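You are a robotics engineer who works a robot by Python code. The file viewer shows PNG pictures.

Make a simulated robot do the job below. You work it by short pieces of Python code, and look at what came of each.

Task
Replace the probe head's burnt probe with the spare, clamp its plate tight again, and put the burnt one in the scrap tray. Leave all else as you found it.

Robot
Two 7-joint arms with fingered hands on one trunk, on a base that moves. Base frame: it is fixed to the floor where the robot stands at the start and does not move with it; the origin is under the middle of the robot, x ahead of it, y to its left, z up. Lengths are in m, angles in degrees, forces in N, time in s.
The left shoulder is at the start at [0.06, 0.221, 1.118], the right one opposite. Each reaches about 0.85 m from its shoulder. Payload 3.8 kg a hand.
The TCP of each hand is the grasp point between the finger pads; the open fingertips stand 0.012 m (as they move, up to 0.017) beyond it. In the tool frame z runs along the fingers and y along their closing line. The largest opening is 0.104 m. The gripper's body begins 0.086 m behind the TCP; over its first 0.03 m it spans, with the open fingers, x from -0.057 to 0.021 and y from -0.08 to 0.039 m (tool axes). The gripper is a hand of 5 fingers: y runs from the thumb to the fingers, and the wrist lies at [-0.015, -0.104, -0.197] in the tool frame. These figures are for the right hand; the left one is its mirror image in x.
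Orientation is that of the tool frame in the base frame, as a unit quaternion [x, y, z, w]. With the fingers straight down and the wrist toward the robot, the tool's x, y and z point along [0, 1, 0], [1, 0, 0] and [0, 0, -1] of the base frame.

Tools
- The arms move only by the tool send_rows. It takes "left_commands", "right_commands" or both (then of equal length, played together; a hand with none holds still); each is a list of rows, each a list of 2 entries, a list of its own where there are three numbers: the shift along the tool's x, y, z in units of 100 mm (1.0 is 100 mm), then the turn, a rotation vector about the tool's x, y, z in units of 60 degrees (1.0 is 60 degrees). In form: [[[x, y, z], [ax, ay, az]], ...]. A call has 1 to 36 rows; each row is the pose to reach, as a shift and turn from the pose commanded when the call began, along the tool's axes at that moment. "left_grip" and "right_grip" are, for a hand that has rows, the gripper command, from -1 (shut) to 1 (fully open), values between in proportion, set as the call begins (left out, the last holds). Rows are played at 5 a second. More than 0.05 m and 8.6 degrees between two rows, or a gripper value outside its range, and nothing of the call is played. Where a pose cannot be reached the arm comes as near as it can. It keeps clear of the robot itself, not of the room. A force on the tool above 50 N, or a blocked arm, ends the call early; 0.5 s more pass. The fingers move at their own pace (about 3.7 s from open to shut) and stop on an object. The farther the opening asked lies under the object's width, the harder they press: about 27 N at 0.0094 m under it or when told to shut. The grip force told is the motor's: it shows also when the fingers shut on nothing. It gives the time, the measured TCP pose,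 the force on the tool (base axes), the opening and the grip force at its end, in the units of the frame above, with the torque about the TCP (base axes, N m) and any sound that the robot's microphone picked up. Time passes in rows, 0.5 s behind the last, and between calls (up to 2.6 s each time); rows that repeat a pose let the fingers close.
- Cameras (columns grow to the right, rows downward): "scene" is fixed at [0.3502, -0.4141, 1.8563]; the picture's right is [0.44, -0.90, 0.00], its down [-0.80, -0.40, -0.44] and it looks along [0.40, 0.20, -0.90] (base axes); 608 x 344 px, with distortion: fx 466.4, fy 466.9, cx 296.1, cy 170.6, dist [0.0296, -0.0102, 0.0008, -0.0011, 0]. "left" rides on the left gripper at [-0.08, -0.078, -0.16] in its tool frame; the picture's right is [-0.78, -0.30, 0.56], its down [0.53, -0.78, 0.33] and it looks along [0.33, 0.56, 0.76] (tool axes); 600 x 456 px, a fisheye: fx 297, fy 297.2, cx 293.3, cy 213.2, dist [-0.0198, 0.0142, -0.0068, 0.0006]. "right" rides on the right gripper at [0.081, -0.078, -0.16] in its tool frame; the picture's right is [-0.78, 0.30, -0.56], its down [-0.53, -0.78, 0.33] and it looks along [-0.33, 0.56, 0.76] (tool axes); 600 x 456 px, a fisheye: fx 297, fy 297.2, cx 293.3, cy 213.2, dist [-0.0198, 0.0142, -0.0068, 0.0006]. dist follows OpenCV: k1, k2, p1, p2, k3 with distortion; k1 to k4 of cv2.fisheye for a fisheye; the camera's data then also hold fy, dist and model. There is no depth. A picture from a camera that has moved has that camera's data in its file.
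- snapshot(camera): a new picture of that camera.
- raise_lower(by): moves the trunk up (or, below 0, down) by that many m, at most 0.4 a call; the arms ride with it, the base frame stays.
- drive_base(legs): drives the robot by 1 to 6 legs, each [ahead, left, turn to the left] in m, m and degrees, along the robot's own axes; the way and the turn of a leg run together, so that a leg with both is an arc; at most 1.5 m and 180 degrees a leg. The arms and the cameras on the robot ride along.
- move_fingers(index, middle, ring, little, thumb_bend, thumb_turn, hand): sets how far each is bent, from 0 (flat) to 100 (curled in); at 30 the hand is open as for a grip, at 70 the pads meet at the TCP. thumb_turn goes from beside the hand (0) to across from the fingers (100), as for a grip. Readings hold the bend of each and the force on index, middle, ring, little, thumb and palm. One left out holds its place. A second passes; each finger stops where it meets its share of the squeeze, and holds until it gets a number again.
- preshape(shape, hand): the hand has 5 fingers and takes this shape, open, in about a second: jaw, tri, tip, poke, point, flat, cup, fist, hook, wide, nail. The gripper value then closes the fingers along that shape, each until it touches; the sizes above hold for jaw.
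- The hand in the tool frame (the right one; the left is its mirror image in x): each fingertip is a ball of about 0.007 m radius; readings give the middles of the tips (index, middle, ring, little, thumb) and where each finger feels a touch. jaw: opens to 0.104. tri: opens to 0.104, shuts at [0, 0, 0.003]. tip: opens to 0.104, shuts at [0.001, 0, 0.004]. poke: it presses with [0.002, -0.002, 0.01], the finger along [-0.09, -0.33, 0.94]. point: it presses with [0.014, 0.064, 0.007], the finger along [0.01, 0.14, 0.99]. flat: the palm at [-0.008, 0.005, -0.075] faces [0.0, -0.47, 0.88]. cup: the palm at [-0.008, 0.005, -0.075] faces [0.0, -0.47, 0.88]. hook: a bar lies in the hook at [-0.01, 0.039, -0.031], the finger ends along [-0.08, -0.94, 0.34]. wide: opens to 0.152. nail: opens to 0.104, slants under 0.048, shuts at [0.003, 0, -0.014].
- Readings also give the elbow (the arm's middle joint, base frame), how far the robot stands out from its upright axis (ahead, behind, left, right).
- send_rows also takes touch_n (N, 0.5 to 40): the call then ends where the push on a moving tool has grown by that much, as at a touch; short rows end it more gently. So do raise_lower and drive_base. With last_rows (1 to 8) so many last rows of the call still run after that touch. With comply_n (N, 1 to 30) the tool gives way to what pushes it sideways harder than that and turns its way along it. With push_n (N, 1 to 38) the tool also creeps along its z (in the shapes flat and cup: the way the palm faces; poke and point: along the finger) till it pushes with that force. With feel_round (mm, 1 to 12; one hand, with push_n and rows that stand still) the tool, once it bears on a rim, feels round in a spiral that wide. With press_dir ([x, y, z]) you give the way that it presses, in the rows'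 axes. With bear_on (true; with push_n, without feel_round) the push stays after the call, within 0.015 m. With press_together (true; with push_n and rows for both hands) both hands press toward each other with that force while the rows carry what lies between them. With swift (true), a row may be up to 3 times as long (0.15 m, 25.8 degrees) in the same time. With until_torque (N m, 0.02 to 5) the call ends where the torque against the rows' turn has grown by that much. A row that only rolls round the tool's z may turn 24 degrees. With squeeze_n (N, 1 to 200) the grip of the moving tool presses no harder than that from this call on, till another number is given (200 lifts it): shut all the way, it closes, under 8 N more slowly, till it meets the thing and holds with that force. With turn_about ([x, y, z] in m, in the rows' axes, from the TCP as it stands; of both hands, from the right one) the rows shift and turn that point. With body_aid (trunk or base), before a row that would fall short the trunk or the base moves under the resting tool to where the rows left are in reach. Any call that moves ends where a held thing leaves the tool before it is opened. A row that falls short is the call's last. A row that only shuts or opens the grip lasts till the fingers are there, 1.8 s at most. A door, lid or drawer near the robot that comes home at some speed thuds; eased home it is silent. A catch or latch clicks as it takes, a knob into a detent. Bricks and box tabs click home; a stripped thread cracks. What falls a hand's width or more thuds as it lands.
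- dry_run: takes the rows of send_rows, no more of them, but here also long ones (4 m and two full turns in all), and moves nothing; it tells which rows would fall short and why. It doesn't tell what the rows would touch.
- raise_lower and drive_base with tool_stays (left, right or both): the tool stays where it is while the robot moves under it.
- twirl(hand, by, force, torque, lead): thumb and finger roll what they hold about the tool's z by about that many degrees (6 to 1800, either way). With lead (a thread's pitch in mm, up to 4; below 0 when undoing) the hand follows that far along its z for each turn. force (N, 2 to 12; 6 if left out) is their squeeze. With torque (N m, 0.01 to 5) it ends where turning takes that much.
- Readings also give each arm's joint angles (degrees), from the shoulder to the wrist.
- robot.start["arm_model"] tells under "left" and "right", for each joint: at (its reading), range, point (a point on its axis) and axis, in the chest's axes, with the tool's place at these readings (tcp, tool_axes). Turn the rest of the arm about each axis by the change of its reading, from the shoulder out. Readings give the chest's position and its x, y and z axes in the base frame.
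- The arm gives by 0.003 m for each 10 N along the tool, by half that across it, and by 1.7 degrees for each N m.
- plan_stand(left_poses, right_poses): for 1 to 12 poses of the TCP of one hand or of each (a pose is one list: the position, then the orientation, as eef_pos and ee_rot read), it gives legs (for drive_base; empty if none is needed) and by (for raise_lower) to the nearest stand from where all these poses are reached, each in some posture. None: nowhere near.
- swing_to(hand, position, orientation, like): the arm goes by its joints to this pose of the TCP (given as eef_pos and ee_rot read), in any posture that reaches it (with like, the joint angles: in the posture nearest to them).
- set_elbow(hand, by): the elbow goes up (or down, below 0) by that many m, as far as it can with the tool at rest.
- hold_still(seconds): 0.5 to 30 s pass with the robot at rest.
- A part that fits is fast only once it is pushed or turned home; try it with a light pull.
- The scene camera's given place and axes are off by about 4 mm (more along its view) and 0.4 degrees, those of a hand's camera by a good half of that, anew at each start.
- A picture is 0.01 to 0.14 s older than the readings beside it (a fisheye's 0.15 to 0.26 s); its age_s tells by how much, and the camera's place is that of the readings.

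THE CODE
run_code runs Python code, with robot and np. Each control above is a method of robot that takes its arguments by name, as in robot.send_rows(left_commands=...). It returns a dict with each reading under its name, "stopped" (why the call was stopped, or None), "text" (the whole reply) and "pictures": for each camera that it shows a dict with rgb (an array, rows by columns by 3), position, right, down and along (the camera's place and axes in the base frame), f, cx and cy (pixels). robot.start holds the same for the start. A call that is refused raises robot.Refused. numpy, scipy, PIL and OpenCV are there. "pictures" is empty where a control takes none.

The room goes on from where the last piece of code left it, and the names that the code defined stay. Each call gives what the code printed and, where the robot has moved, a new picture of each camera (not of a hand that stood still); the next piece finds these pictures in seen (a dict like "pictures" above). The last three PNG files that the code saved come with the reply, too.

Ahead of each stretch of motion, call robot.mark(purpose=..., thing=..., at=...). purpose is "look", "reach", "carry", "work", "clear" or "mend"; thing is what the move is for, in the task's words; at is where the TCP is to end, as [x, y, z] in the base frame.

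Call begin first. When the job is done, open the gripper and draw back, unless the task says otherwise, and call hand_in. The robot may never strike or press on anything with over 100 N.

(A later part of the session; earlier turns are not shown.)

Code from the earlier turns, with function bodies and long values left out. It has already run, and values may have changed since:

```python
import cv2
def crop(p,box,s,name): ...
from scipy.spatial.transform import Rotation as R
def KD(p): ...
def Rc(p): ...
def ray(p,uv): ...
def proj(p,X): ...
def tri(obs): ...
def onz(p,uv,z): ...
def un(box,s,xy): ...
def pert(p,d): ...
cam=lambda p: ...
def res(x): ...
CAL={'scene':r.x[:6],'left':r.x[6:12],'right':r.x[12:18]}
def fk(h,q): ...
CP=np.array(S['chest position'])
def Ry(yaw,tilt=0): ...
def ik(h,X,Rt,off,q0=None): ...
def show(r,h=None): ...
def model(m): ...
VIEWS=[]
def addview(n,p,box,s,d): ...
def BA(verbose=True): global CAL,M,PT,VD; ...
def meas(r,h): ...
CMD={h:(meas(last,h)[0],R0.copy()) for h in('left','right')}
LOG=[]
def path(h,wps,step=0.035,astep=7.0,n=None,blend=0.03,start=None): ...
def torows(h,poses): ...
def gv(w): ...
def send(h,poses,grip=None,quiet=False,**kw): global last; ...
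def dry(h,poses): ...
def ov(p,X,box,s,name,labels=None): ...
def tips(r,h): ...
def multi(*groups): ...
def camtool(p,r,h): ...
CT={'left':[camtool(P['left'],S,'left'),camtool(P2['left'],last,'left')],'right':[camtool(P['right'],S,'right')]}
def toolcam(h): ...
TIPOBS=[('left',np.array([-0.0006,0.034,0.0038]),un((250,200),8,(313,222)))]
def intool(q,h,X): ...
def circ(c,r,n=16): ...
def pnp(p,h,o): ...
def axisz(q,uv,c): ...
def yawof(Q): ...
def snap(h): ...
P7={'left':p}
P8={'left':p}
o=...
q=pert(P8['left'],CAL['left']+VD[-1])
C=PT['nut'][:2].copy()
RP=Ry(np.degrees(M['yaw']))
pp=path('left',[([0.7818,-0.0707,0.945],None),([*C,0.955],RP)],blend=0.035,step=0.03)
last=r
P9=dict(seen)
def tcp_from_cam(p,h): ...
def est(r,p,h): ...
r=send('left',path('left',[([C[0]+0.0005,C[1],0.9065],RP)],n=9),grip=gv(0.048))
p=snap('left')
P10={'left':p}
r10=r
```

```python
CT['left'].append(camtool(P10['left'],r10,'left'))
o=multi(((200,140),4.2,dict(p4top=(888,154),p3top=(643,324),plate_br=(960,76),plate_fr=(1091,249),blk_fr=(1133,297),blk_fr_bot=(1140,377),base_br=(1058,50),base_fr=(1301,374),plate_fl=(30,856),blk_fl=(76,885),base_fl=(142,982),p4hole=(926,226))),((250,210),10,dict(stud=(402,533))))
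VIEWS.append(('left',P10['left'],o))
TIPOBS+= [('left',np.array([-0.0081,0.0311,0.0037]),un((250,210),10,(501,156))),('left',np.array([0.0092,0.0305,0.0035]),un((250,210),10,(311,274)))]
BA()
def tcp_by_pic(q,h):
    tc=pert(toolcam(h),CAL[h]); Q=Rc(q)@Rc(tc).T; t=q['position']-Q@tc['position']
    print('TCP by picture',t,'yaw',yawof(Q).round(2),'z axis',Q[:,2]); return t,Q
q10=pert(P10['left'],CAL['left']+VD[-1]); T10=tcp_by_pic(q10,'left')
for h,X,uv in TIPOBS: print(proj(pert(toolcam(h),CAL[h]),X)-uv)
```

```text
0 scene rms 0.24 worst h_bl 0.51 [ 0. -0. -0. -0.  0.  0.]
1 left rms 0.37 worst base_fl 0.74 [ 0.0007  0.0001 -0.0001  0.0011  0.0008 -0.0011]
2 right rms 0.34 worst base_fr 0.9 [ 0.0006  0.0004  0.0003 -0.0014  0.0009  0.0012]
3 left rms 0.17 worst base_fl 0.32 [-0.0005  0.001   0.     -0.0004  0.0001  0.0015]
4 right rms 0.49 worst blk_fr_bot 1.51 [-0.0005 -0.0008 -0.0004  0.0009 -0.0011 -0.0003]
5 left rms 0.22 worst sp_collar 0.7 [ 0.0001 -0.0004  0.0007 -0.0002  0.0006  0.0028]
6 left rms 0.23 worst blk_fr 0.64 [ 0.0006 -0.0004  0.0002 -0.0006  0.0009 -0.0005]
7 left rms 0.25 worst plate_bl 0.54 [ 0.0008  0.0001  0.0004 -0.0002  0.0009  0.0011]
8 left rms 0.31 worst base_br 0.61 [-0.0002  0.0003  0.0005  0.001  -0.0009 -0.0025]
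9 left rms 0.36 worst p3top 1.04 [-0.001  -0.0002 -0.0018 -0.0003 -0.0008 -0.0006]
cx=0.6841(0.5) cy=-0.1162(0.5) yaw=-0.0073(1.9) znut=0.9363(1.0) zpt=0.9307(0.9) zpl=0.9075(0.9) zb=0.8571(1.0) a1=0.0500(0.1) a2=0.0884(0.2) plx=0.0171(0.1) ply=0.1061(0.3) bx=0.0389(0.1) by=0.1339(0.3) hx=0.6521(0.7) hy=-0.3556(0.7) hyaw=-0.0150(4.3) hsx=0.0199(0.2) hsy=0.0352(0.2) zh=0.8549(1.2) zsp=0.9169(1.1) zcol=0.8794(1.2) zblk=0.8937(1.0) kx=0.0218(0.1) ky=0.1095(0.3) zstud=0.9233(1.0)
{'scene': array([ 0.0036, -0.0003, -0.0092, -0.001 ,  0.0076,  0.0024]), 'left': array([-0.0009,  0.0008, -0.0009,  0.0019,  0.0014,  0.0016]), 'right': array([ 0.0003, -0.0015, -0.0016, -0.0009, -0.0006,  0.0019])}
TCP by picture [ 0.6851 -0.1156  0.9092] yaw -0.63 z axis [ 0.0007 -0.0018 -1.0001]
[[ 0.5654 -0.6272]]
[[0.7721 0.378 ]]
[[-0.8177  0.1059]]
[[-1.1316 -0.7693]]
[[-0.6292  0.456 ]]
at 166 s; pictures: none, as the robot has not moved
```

```python
rr=robot.snapshot(camera='left'); p=rr['pictures']['left']; print(p['position'],P10['left']['position'],rr.get('left_eef_pos'))
def track(pa,pb,uvs,win=15,guess=None):
    a=cv2.cvtColor(pa['rgb'],cv2.COLOR_RGB2GRAY);b=cv2.cvtColor(pb['rgb'],cv2.COLOR_RGB2GRAY)
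    u=np.array(uvs,np.float32).reshape(-1,1,2); g=u.copy() if guess is None else np.array(guess,np.float32).reshape(-1,1,2)
    v,st,e=cv2.calcOpticalFlowPyrLK(a,b,u,g,winSize=(win,win),maxLevel=1,flags=cv2.OPTFLOW_USE_INITIAL_FLOW); return v.reshape(-1,2)
u=np.array(list(o.values())); print((track(P10['left'],p,u)-u).round(2).T)
```

```text
[ 0.6066 -0.1945  1.0673] [ 0.6066 -0.1945  1.0673] None
[[ 0.11  0.11  0.01  0.04 -0.11 -0.12  0.18  0.18 -0.11  0.53 -0.14 -0.06  0.03]
 [ 0.1   0.08 -0.19  0.12  0.15 -0.09 -0.55  0.08  0.2  -0.22  0.18 -0.03  0.07]]
at 166 s; pictures: none, as the robot has not moved
```

```python
CMD['left']=(T10[0].copy(),Ry(-0.63))
G=(np.array([0.6849,-0.1163,0.9058]),Ry(-0.45))
r=send('left',path('left',[G],n=2)+[G]*5,grip=-1,squeeze_n=11)
p=snap('left'); P11={'left':p}; r11=r
crop(p,(200,140,515,390),4.2,'a.png');crop(p,(250,210,360,330),10,'b.png')
def relocate(view,p,h,keys,guess_q=None):
    n,pa,o=view; u=np.array([o[k] for k in keys])
    g=proj(pert(p,CAL[h]),np.array([PT[k] for k in keys]))
    v=track(pa,p,u,11,g); return pnp(p,h,dict(zip(keys,v)))
V10=VIEWS[-1]
q11=relocate(V10,p,'left',['blk_fr','blk_fr_bot','base_br','base_fr','blk_fl','base_fl','stud']); T11=tcp_by_pic(q11,'left')
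```

```text
stopped: None
clock: 168.3
left_eef_pos: [0.6846, -0.1148, 0.906]
left_ee_rot: [0.708, 0.706, 0.0, 0.001]
left_contact_force: [0.2, 0.3, 3.1]
left_mean force: [1.09, 0.44, 2.44]
left_ft_torque: [0.0, -0.06, 0.1]
left_width: 0.0277
left_grip_force: 10.6
left_shape: tri
left_bend: [59.0, 59.0, 99.0, 100.0, 58.0, 100.0]
left_finger forces: [6.1, 6.3, 0.0, 0.0, 11.2, 0.0]
left_fingertips: [[-0.0088, 0.0201, 0.004], [0.0094, 0.0226, 0.0042], [0.0244, -0.0065, -0.0608], [0.0359, -0.0083, -0.0667], [0.0001, -0.0232, 0.0026]]
left_touch: [[-0.009, 0.0153, 0.0056], [0.0062, 0.0188, 0.0098], -, -, [0.0001, -0.0188, 0.0039]]
left_joint angles: [117.5, 25.1, -110.7, 105.8, 63.0, -68.2, 89.1]
left_elbow: [0.4741, 0.1987, 1.1882]
left joints allow a turn about the tool's z of: [170.0, -130.0]
robot x, y, heading: [0.1512, -0.1216, -0.0]
chest position: [0.1693, -0.1212, 1.1232]
meas-cmd mm [-0.3  1.5  0.2] deg [-0.08 -0.08  0.29]
pnp [-0.0001 -0.0008  0.      0.0017  0.0012 -0.0018] res [-0.2  0.5 -0.5 -0.7  0.1 -0.2  0.7  0.2  0.4 -0.2 -0.   0.3 -0.2 -0. ]
TCP by picture [ 0.6858 -0.1158  0.9055] yaw -0.06 z axis [ 0.0041 -0.0035 -0.9999]
at 168 s; pictures: scene, left, a.png, b.png
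```

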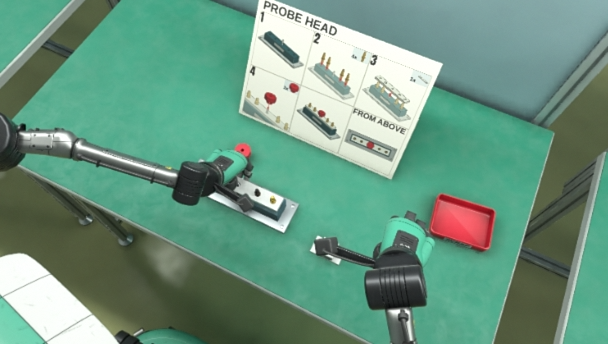

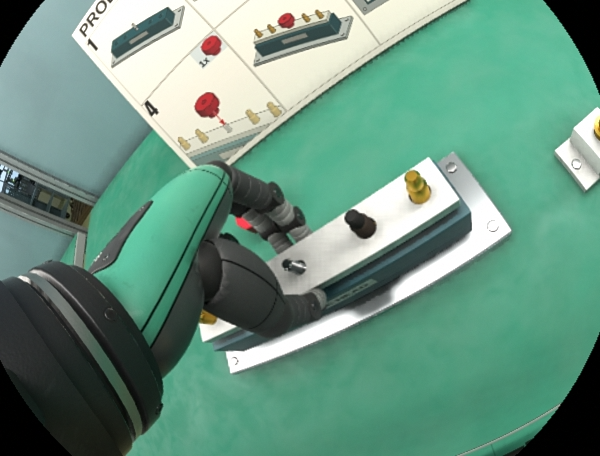

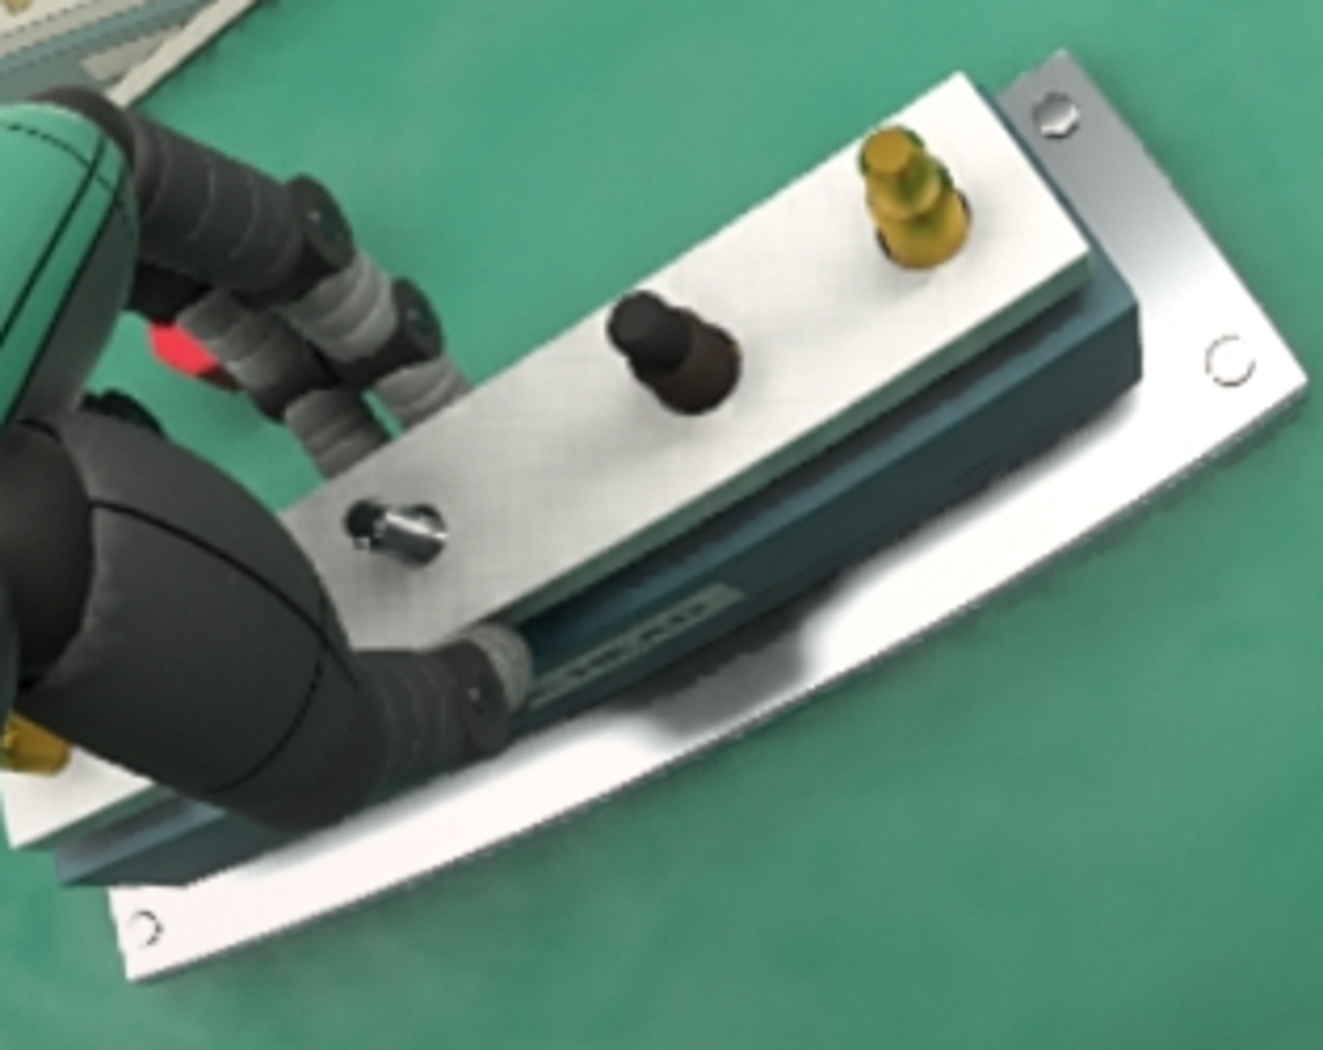

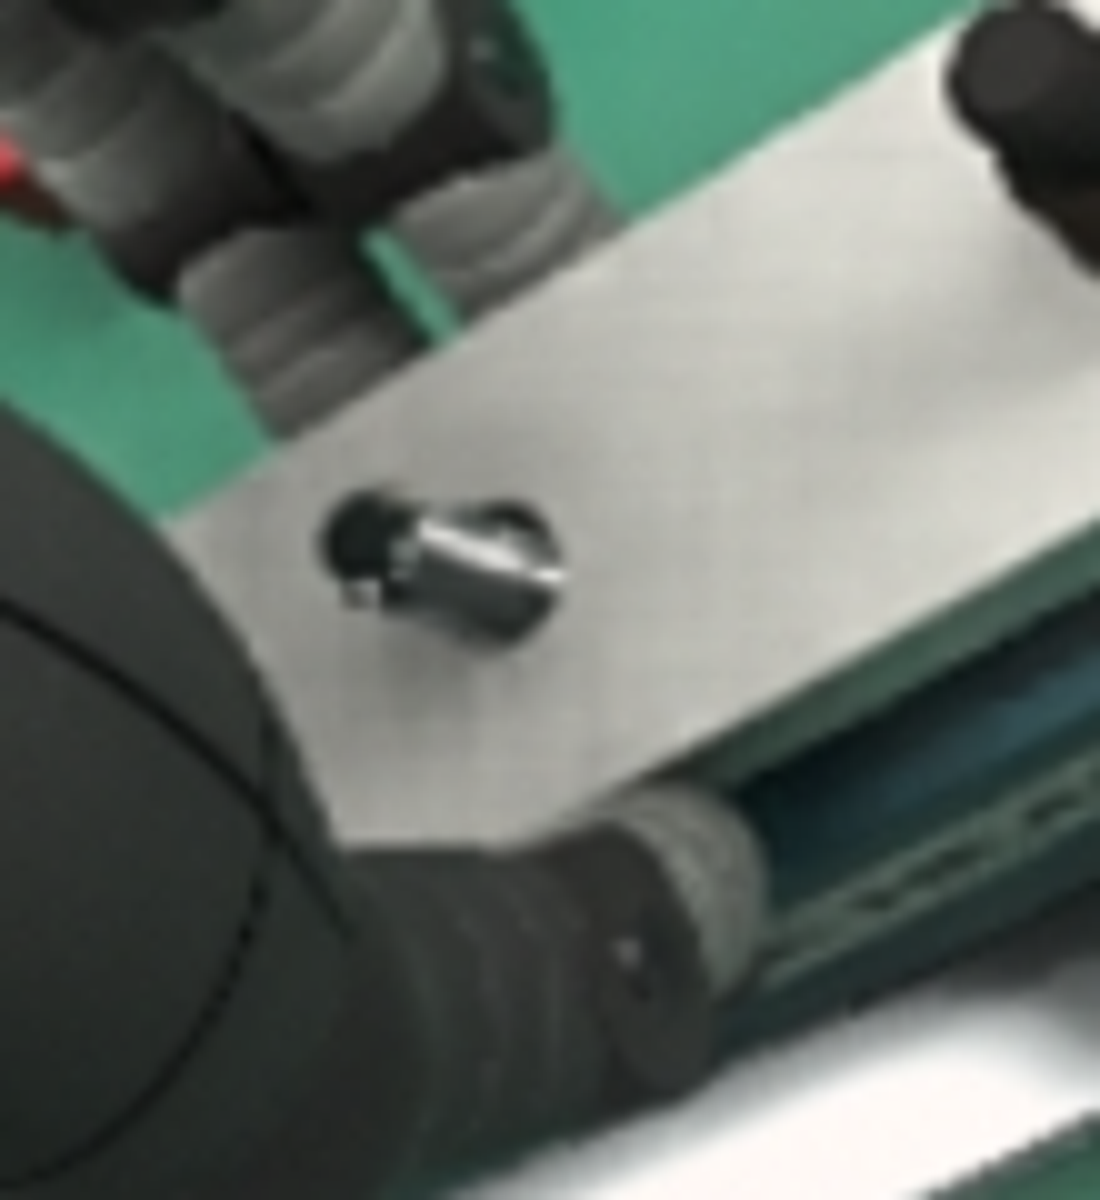

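```python
robot.mark(purpose='carry',thing="probe head's plate",at=[0.6847,-0.1163,0.96])
G1=(np.array([0.6847,-0.1163,0.9125]),Ry(-0.5))
r=send('left',path('left',[G1],n=5))
p=snap('left'); P12={'left':p}; r12=r
crop(p,(190,140,515,390),4.2,'a.png');crop(p,(250,210,360,330),10,'b.png')
q12=relocate(V10,p,'left',['blk_fr','blk_fr_bot','base_br','base_fr','blk_fl','base_fl']); T12=tcp_by_pic(q12,'left')
pr=snap('right'); crop(pr,(0,60,130,200),8,'c.png')
```

```text
stopped: None
clock: 169.6
left_eef_pos: [0.6834, -0.1166, 0.911]
left_ee_rot: [0.708, 0.706, 0.0, 0.001]
left_contact_force: [0.1, 0.1, -0.3]
left_ft_torque: [-0.01, 0.01, 0.0]
left_width: 0.0267
left_grip_force: 11.0
left_shape: tri
left_bend: [60.0, 60.0, 100.0, 100.0, 59.0, 100.0]
left_finger forces: [5.6, 4.8, 0.0, 0.0, 10.4, 0.1]
left_fingertips: [[-0.0088, 0.0201, 0.004], [0.008, 0.021, 0.0041], [0.0245, -0.0045, -0.0649], [0.036, -0.0053, -0.0706], [0.0001, -0.0232, 0.0026]]
left_touch: [[-0.0095, 0.0155, 0.0034], [0.0088, 0.0158, 0.0039], -, -, [0.0, -0.0183, 0.0027]]
left_joint angles: [117.9, 25.2, -110.1, 105.9, 63.8, -68.7, 88.6]
left_elbow: [0.4735, 0.2024, 1.1918]
left joints allow a turn about the tool's z of: [170.0, -130.0]
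robot x, y, heading: [0.1512, -0.1217, -0.0]
chest position: [0.1695, -0.1213, 1.1232]
meas-cmd mm [-1.3 -0.3 -1.5] deg [-0.08 -0.08  0.34]
pnp [ 0.0005  0.0013  0.0018 -0.0003  0.0009 -0.0019] res [-0.   0.7 -0.5 -0.6 -0.3 -0.1  0.4  0.1  0.3 -0.2  0.4  0.1]
TCP by picture [ 0.6849 -0.1164  0.9104] yaw -0.12 z axis [ 0.0012 -0.0045 -0.9999]
at 170 s; pictures: scene, left, a.png, b.png, c.png
```

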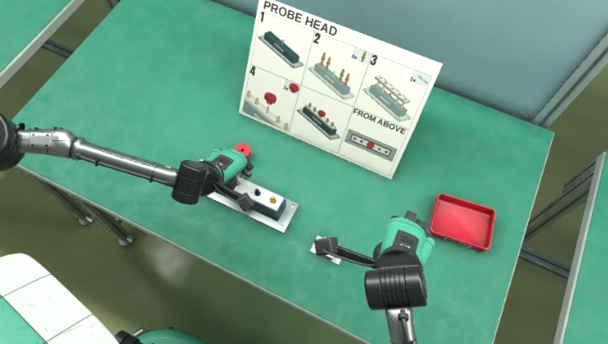

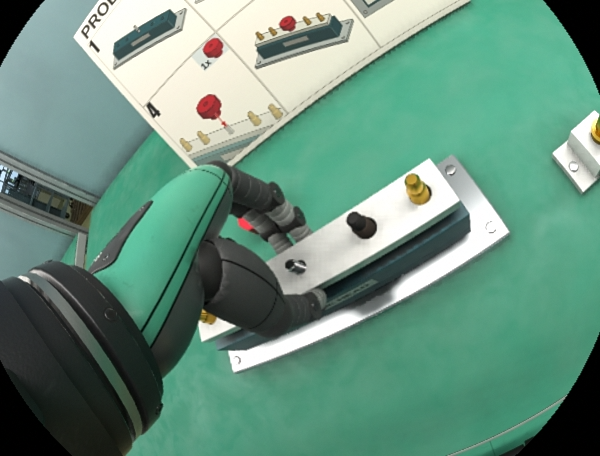

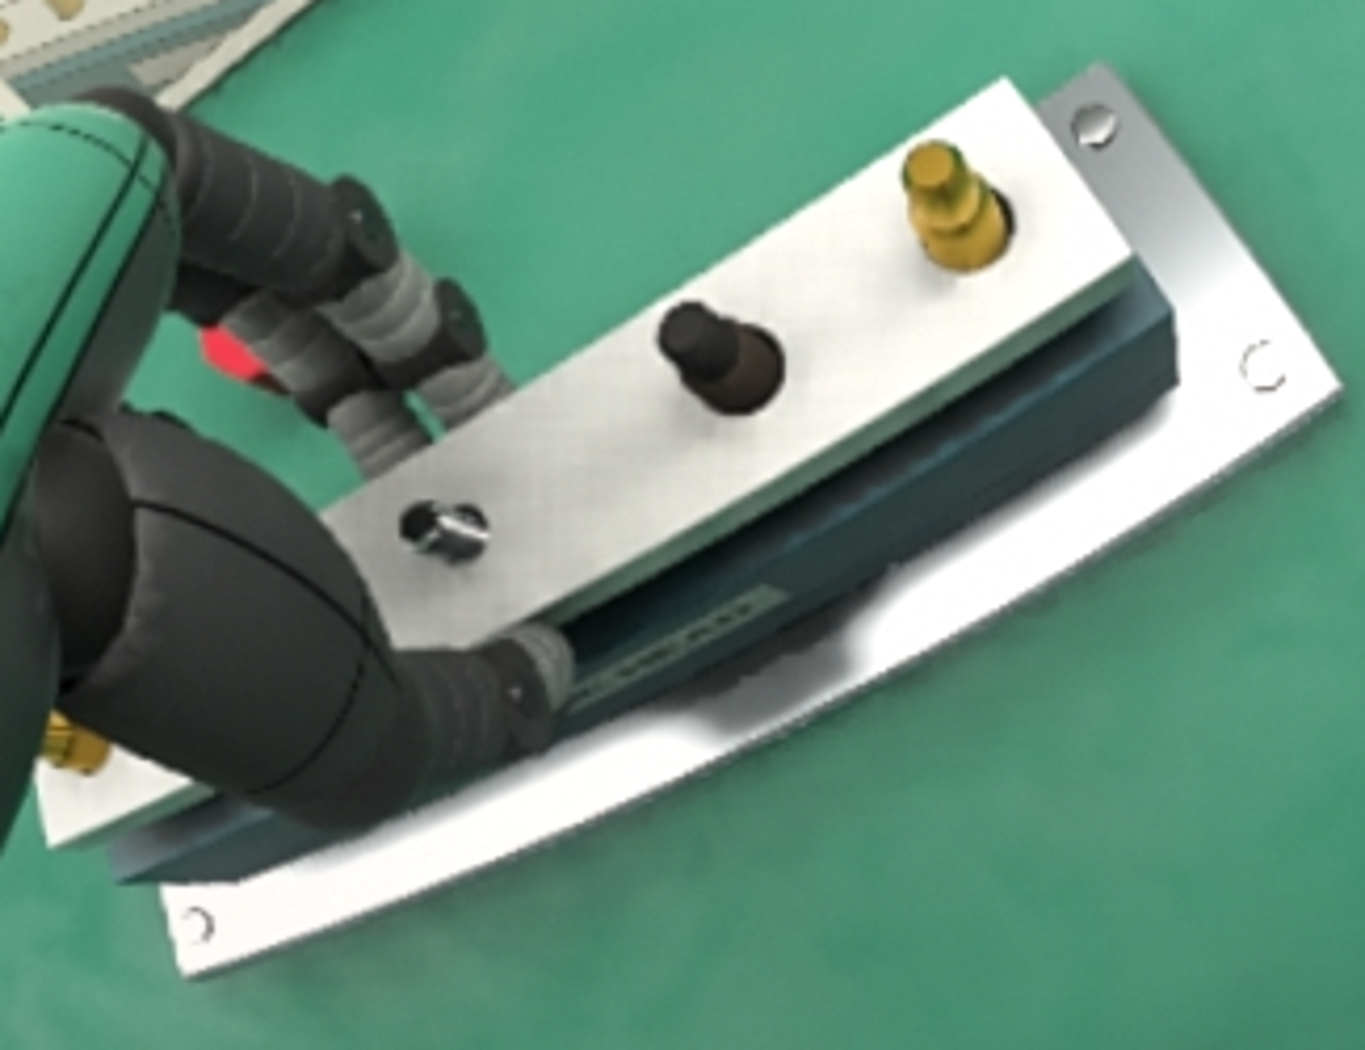

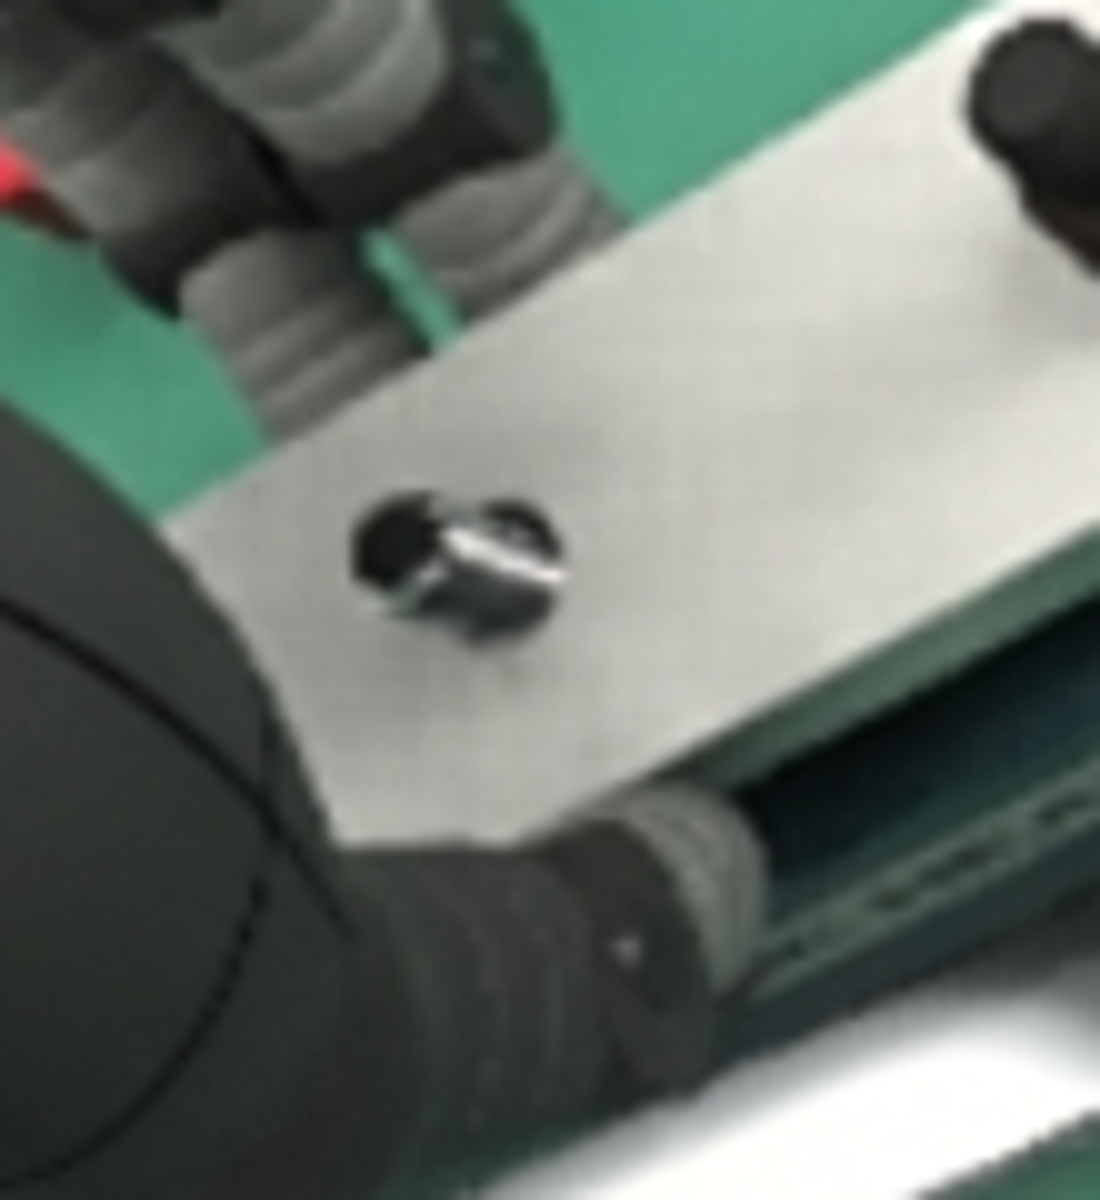

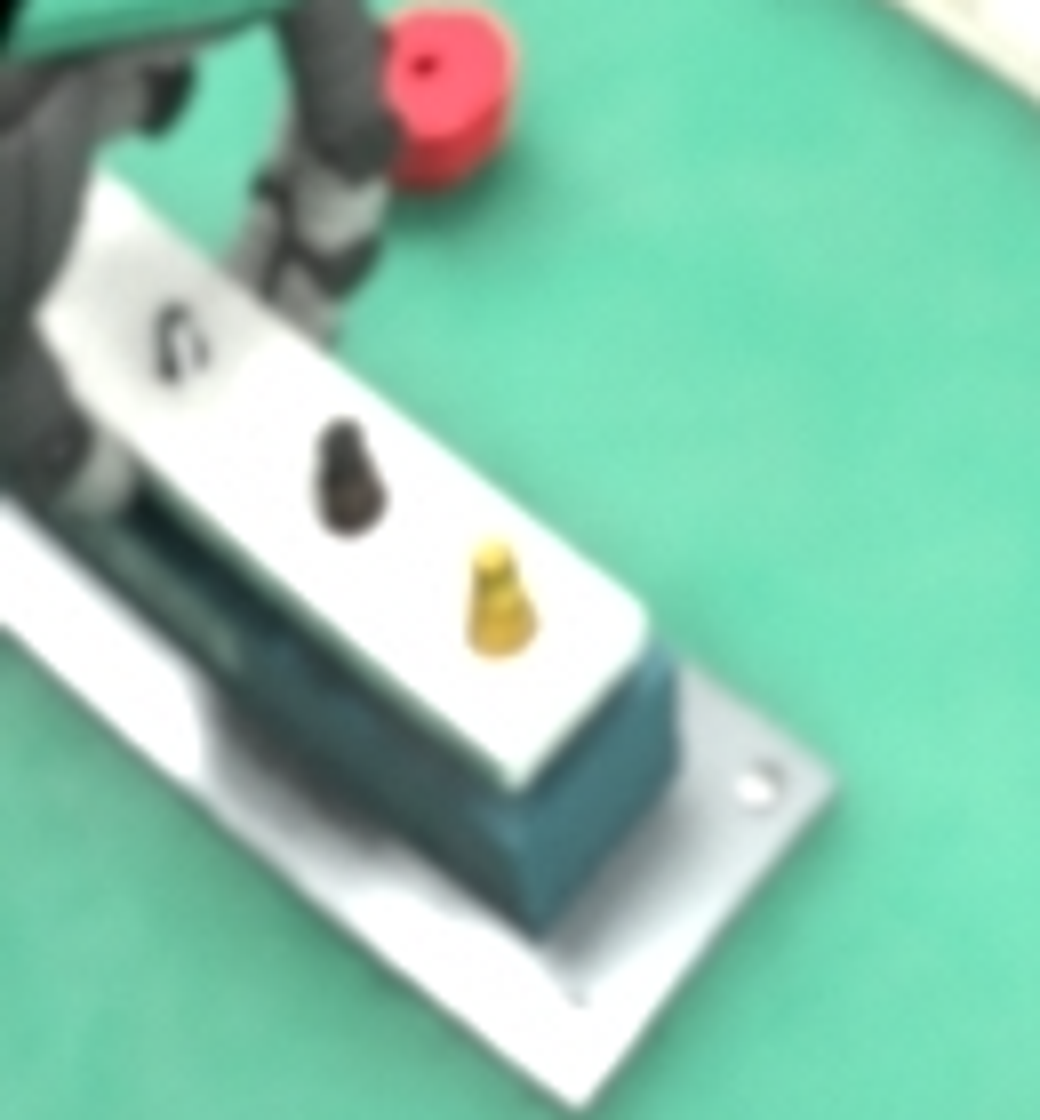

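```python
G2=(np.array([0.6847,-0.1160,0.947]),Ry(-0.5))
r=send('left',path('left',[G2],n=10))
p=snap('left'); P13={'left':p}; r13=r
crop(p,(190,140,515,390),4.2,'a.png')
pr=snap('right'); crop(pr,(0,60,130,200),8,'c.png')
```

```text
stopped: None
clock: 171.9
left_eef_pos: [0.683, -0.1157, 0.9453]
left_ee_rot: [0.708, 0.706, 0.0, 0.001]
left_contact_force: [-0.6, 0.4, -1.8]
left_ft_torque: [0.03, 0.01, -0.04]
left_width: 0.0267
left_grip_force: 10.9
left_shape: tri
left_bend: [59.0, 60.0, 100.0, 100.0, 59.0, 100.0]
left_finger forces: [5.5, 4.9, 0.0, 0.1, 10.4, 0.0]
left_fingertips: [[-0.0088, 0.0201, 0.004], [0.008, 0.021, 0.0041], [0.0245, -0.0045, -0.0649], [0.036, -0.0053, -0.0706], [0.0001, -0.0232, 0.0026]]
left_touch: [[-0.0087, 0.0151, 0.0047], [0.0088, 0.016, 0.0042], -, -, [-0.0003, -0.0182, 0.003]]
left_joint angles: [121.5, 26.0, -108.2, 106.0, 68.3, -70.4, 85.8]
left_elbow: [0.471, 0.2013, 1.2094]
left joints allow a turn about the tool's z of: [170.0, -130.0]
robot x, y, heading: [0.1512, -0.1216, -0.0]
chest position: [0.1697, -0.1214, 1.1227]
meas-cmd mm [-1.7  0.3 -1.7] deg [-0.08 -0.08  0.34]
at 172 s; pictures: scene, left, a.png, c.png
```

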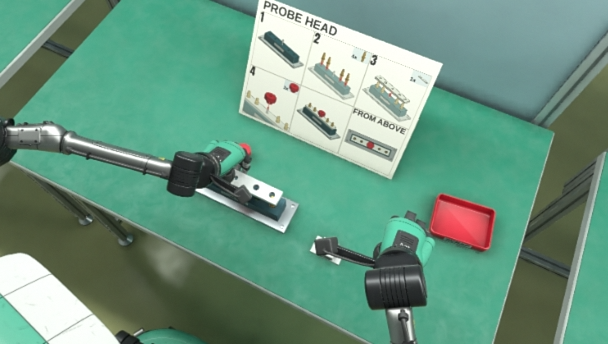

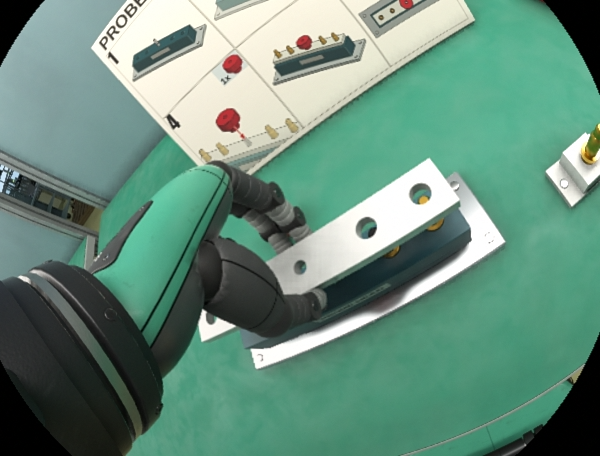

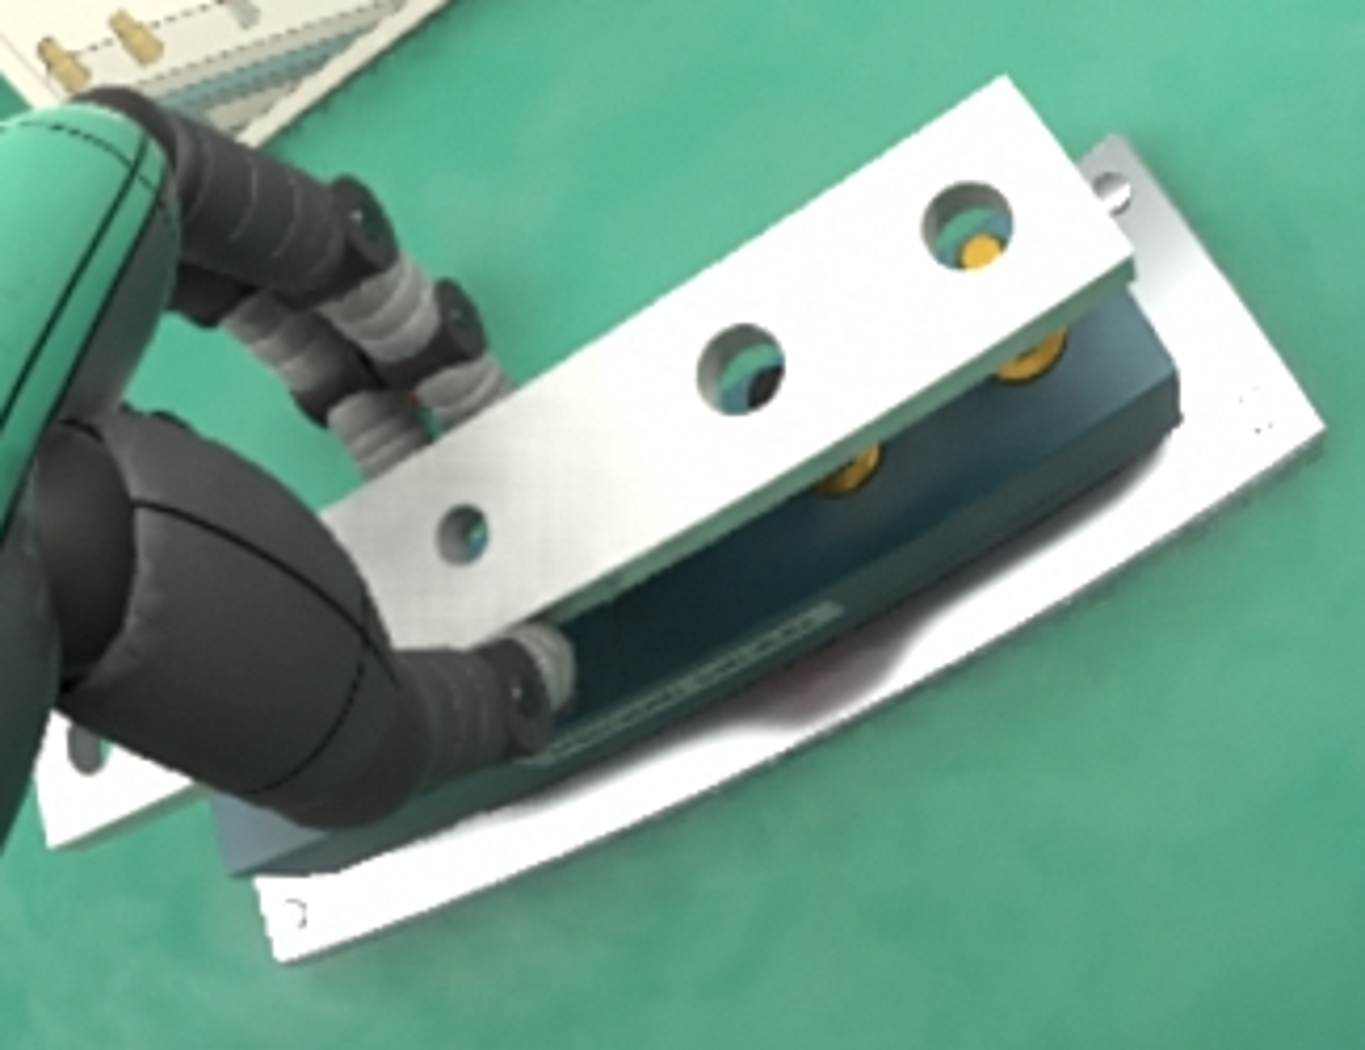

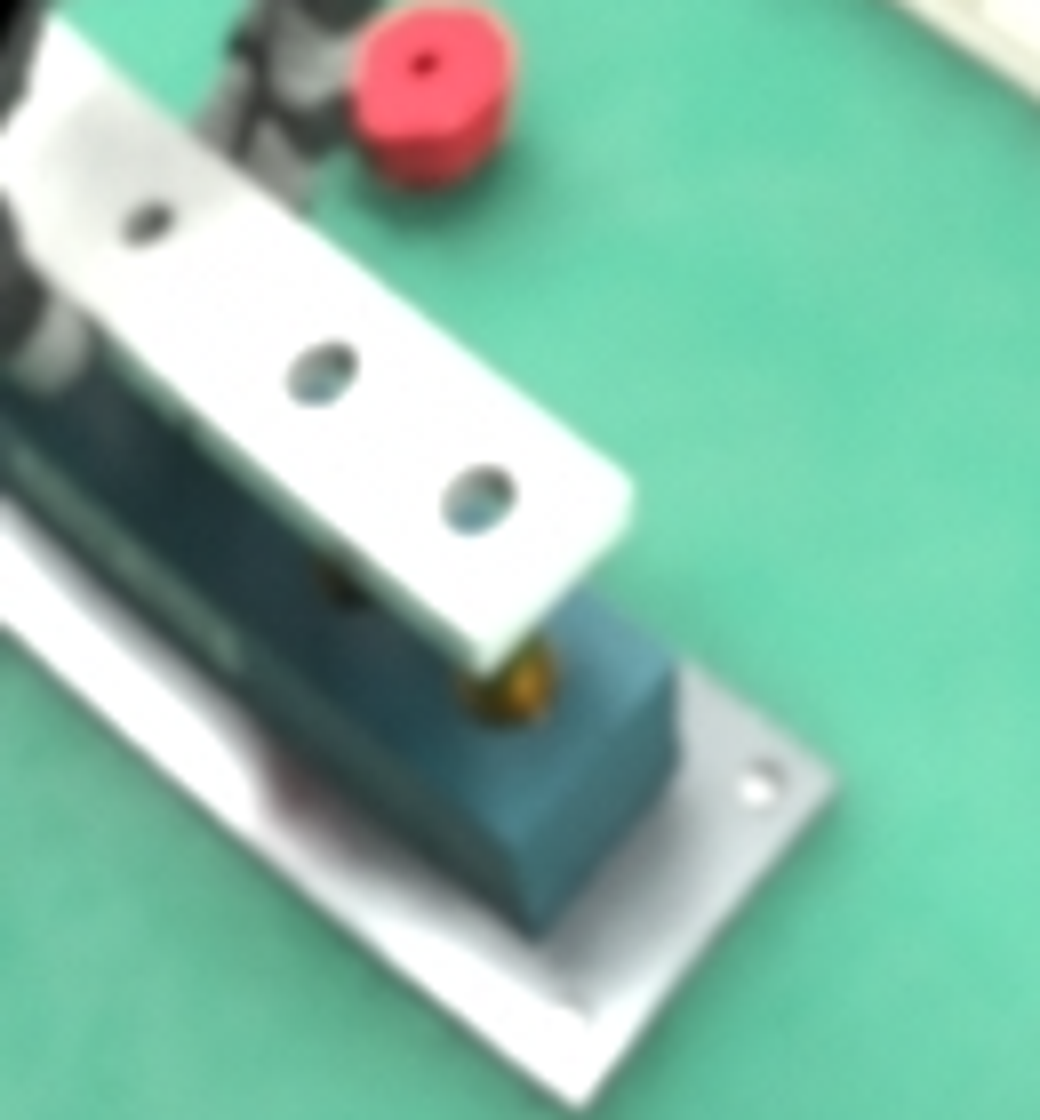

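```python
WAIT=(np.array([0.70,0.085,0.962]),Ry(-25))
robot.mark(purpose='carry',thing="probe head's plate",at=WAIT[0].tolist())
r=send('left',path('left',[([0.6847,-0.110,0.960],None),WAIT],step=0.028,blend=0.007))
CMD['right']=(np.mean([meas(l[3],'right')[0] for l in LOG[-6:]],0),meas(last,'right')[1]); print(CMD['right'])
B=PT['p3top'].copy()
pp=path('right',[([B[0],B[1],1.0],Ry(0)),([B[0],B[1],0.952],None)])
dry('right',pp+[(np.r_[B[:2],0.915],Ry(0))])
```

```text
stopped: None
clock: 174.4
left_eef_pos: [0.6991, 0.0866, 0.9597]
left_ee_rot: [0.843, 0.538, 0.002, 0.001]
left_contact_force: [-0.4, -0.4, -1.5]
left_ft_torque: [0.01, 0.02, 0.01]
left_width: 0.027
left_grip_force: 11.5
left_shape: tri
left_bend: [60.0, 60.0, 100.0, 100.0, 59.0, 100.0]
left_finger forces: [5.5, 4.8, 0.0, 0.0, 10.4, 0.0]
left_fingertips: [[-0.0088, 0.0201, 0.004], [0.0079, 0.0198, 0.0036], [0.0245, -0.0045, -0.0649], [0.036, -0.0053, -0.0706], [0.0001, -0.0232, 0.0026]]
left_touch: [[-0.0088, 0.0153, 0.0041], [0.0086, 0.0161, 0.0034], -, -, [-0.0002, -0.0174, 0.003]]
left_joint angles: [121.9, 63.9, -109.2, 109.8, 84.7, -52.7, 24.1]
left_elbow: [0.3521, 0.3518, 1.167]
left joints allow a turn about the tool's z of: [170.0, -170.0]
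robot x, y, heading: [0.1512, -0.1217, -0.0]
chest position: [0.1688, -0.1208, 1.1257]
meas-cmd mm [-0.9  1.6 -2.3] deg [ 0.03 -0.25  0.09]
(array([ 0.6188, -0.4638,  1.0884]), array([[-0.0028,  1.    ,  0.    ],
       [ 1.    ,  0.0028,  0.    ],
       [ 0.    ,  0.    , -1.    ]]))
every row is in reach
right fingertips at the last pose, as now bent (base frame): [[0.741, -0.161, 0.912], [0.742, -0.178, 0.911], [0.742, -0.195, 0.915], [0.74, -0.21, 0.934], [0.624, -0.167, 0.913]]
at 174 s; pictures: scene, left
```

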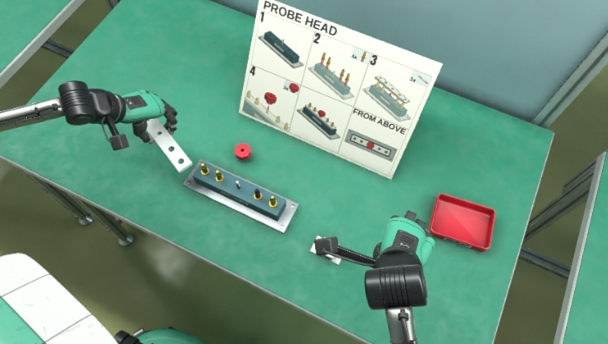

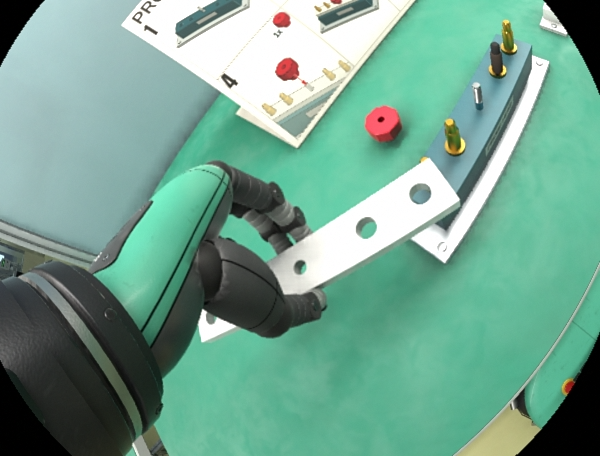

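```python
P14=dict(seen)
robot.mark(purpose='reach',thing='burnt probe',at=[B[0],B[1],0.916])
robot.preshape(shape='tri',hand='right')
r=send('right',path('right',[([B[0],B[1],1.0],Ry(0)),([B[0],B[1],0.950],None)]),grip=gv(0.032))
pr=snap('right'); pl=snap('left'); P15={'right':pr,'left':pl}; r15=r
CT['right'].append(camtool(pr,r,'right'))
KS=('stud','p1top','p2top','p3top','p4top','base_fl','base_fr','base_br','base_bl','blk_fr','blk_fl','blk_bl','blk_br')
ov(pert(pr,CAL['right']),np.vstack([[PT[k] for k in KS],tips(r,'right')]),(70,140,380,380),4.2,'a.png')
ov(pert(pl,CAL['left']),np.vstack([[PT[k] for k in KS],tips(r,'right')]),(400,0,570,180),6.5,'b.png')
```

```text
stopped: None
clock: 178.8
right_eef_pos: [0.6823, -0.1679, 0.9509]
right_ee_rot: [0.707, 0.707, -0.001, 0.001]
right_contact_force: [0.5, -0.1, 0.2]
right_ft_torque: [0.02, -0.02, 0.01]
right_width: 0.0306
right_grip_force: 0.1
right_shape: tri
right_bend: [58.0, 58.0, 95.0, 96.0, 58.0, 100.0]
right_finger forces: [0.0, 0.0, 0.1, 0.0, 0.1, 0.0]
right_fingertips: [[0.009, 0.0224, 0.0038], [-0.009, 0.0231, 0.0039], [-0.0253, -0.0071, -0.0551], [-0.0362, -0.008, -0.061], [0.0005, -0.0241, 0.0032]]
right_joint angles: [-56.2, 146.6, 69.7, 110.2, 68.8, -68.9, 82.9]
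right_elbow: [0.452, -0.48, 1.2113]
right joints allow a turn about the tool's z of: [0.0, -100.0]
robot x, y, heading: [0.1512, -0.1217, -0.0]
chest position: [0.1699, -0.1208, 1.1243]
meas-cmd mm [-1.5 -1.7  0.9] deg [-0.16  0.    0.  ]
at 179 s; pictures: scene, right, a.png, b.png
```

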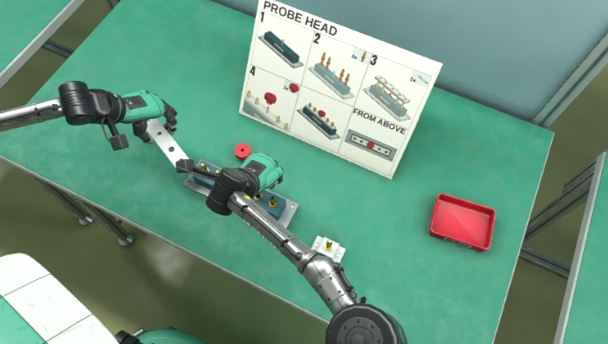

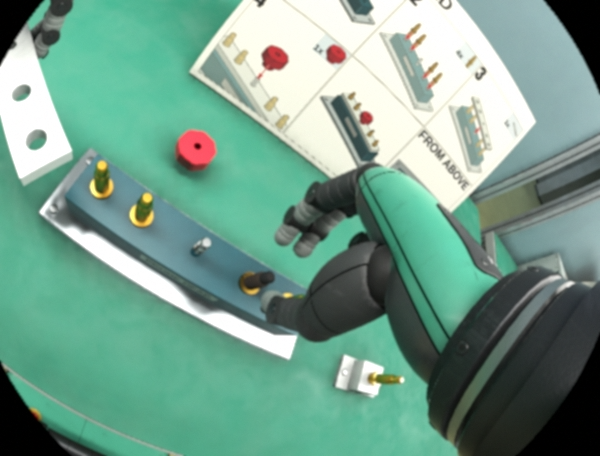

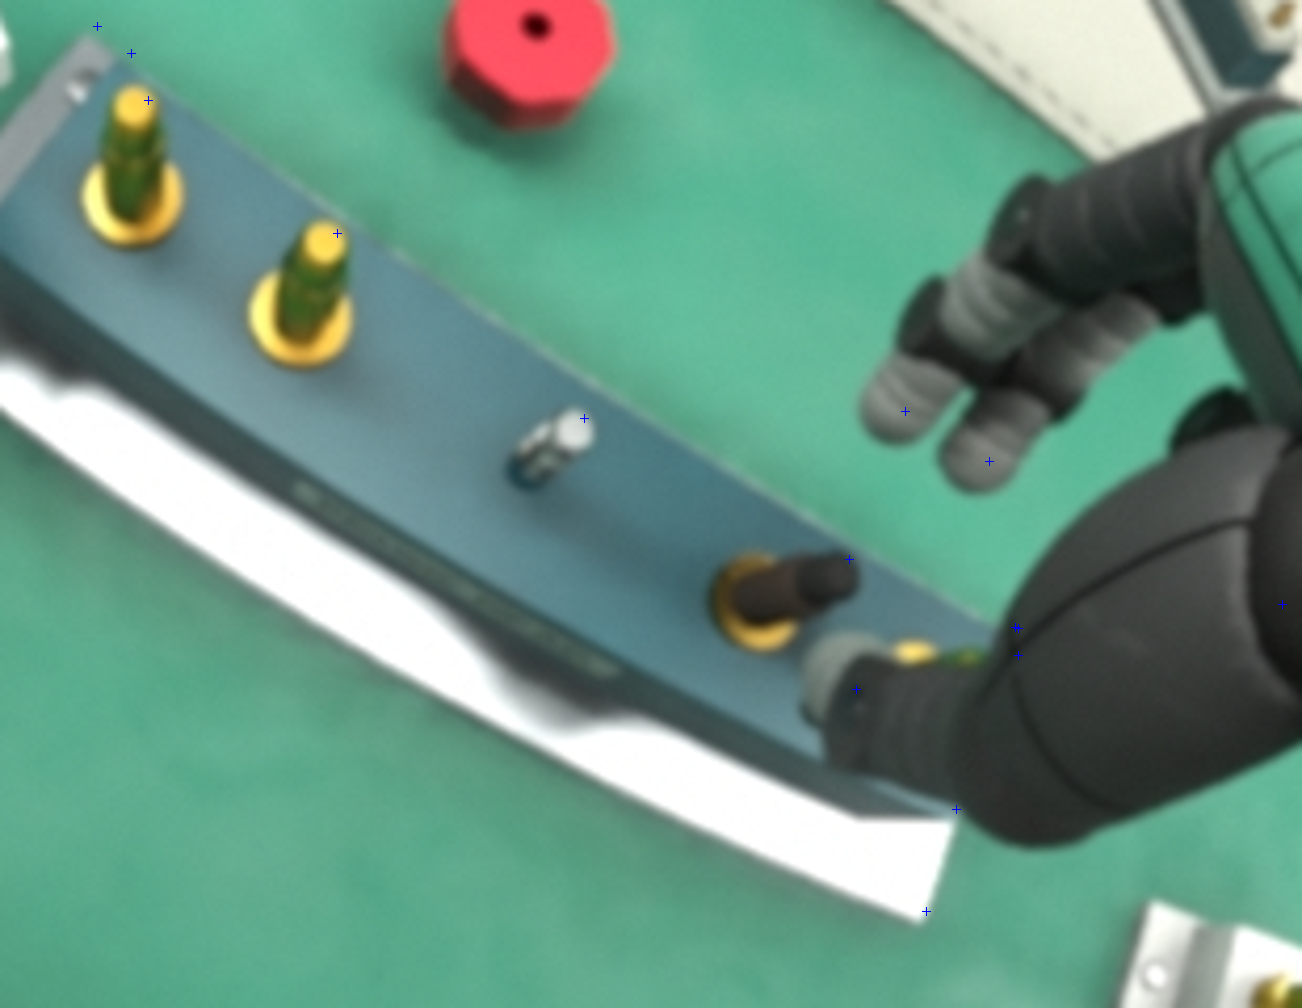

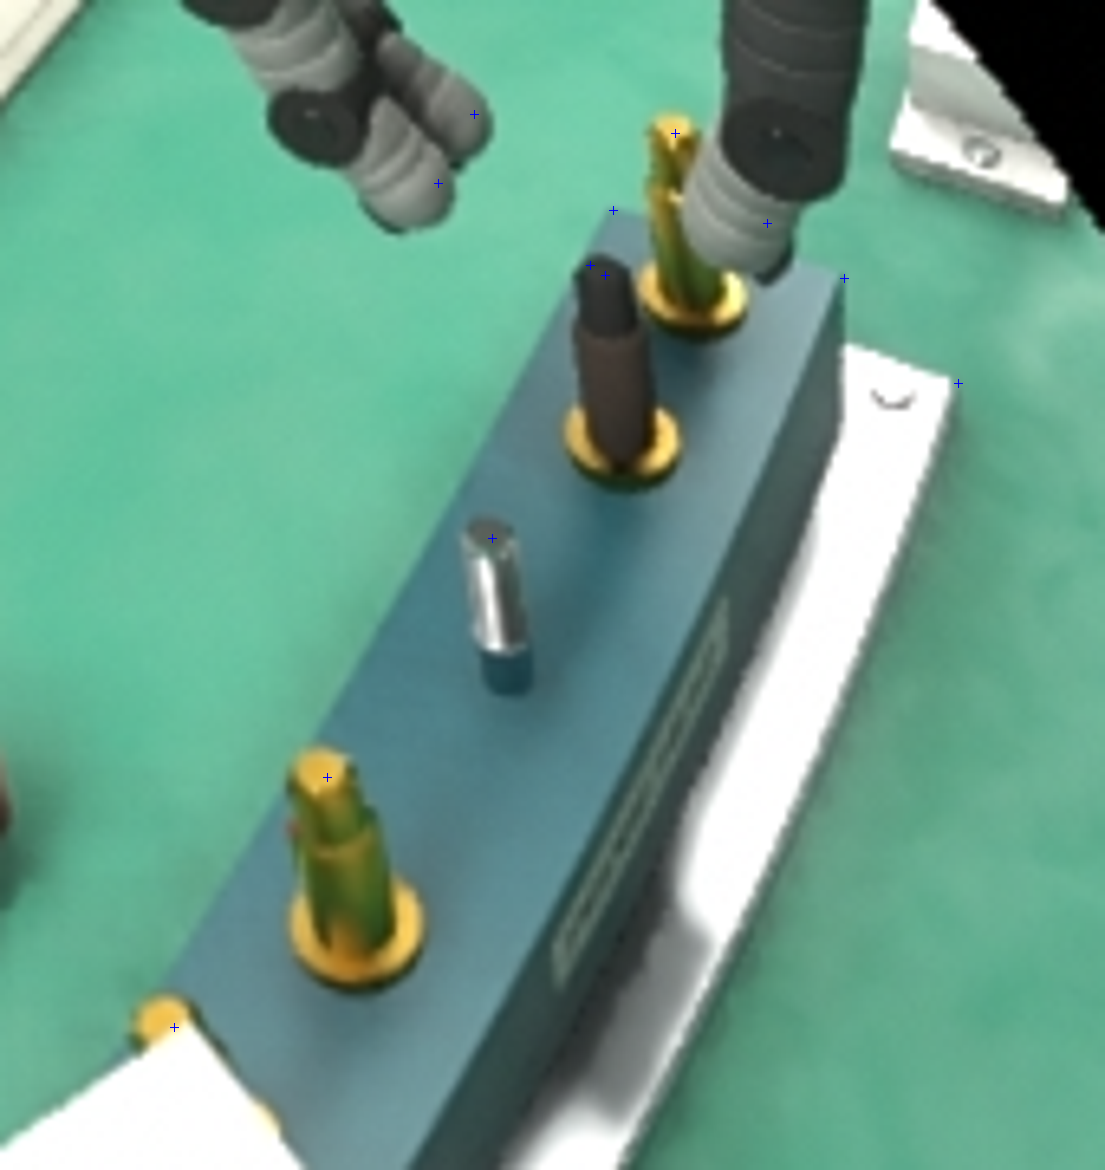

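```python
crop(pr,(30,140,170,240),9,'a.png');crop(pr,(180,215,330,365),8,'b.png');crop(pr,(325,345,415,405),12,'c.png')
off=np.array(last['chest position'])-CP
for yaw in (0,15,25):
  for z in (0.915,0.96):
    print(yaw,z,*ik('right',np.r_[B[:2],z],Ry(yaw),off,np.array(last['right_joint angles'])))
```

```text
0 0.915 [-61. 147.  69. 110.  63. -68.  86.] 0.0 [ 0.46 -0.48  1.19]
0 0.96 [-55. 147.  70. 110.  70. -69.  82.] 0.0 [ 0.45 -0.48  1.22]
15 0.915 [-54. 146.  60. 111.  68. -52.  72.] 0.0 [ 0.44 -0.49  1.22]
15 0.96 [-50. 145.  63. 111.  76. -55.  67.] 0.0 [ 0.43 -0.49  1.23]
25 0.915 [-53. 144.  59. 110.  73. -45.  59.] 0.0 [ 0.44 -0.49  1.22]
25 0.96 [-49. 143.  62. 110.  81. -48.  54.] 0.0 [ 0.43 -0.5   1.23]
at 179 s; pictures: a.png, b.png, c.png
```

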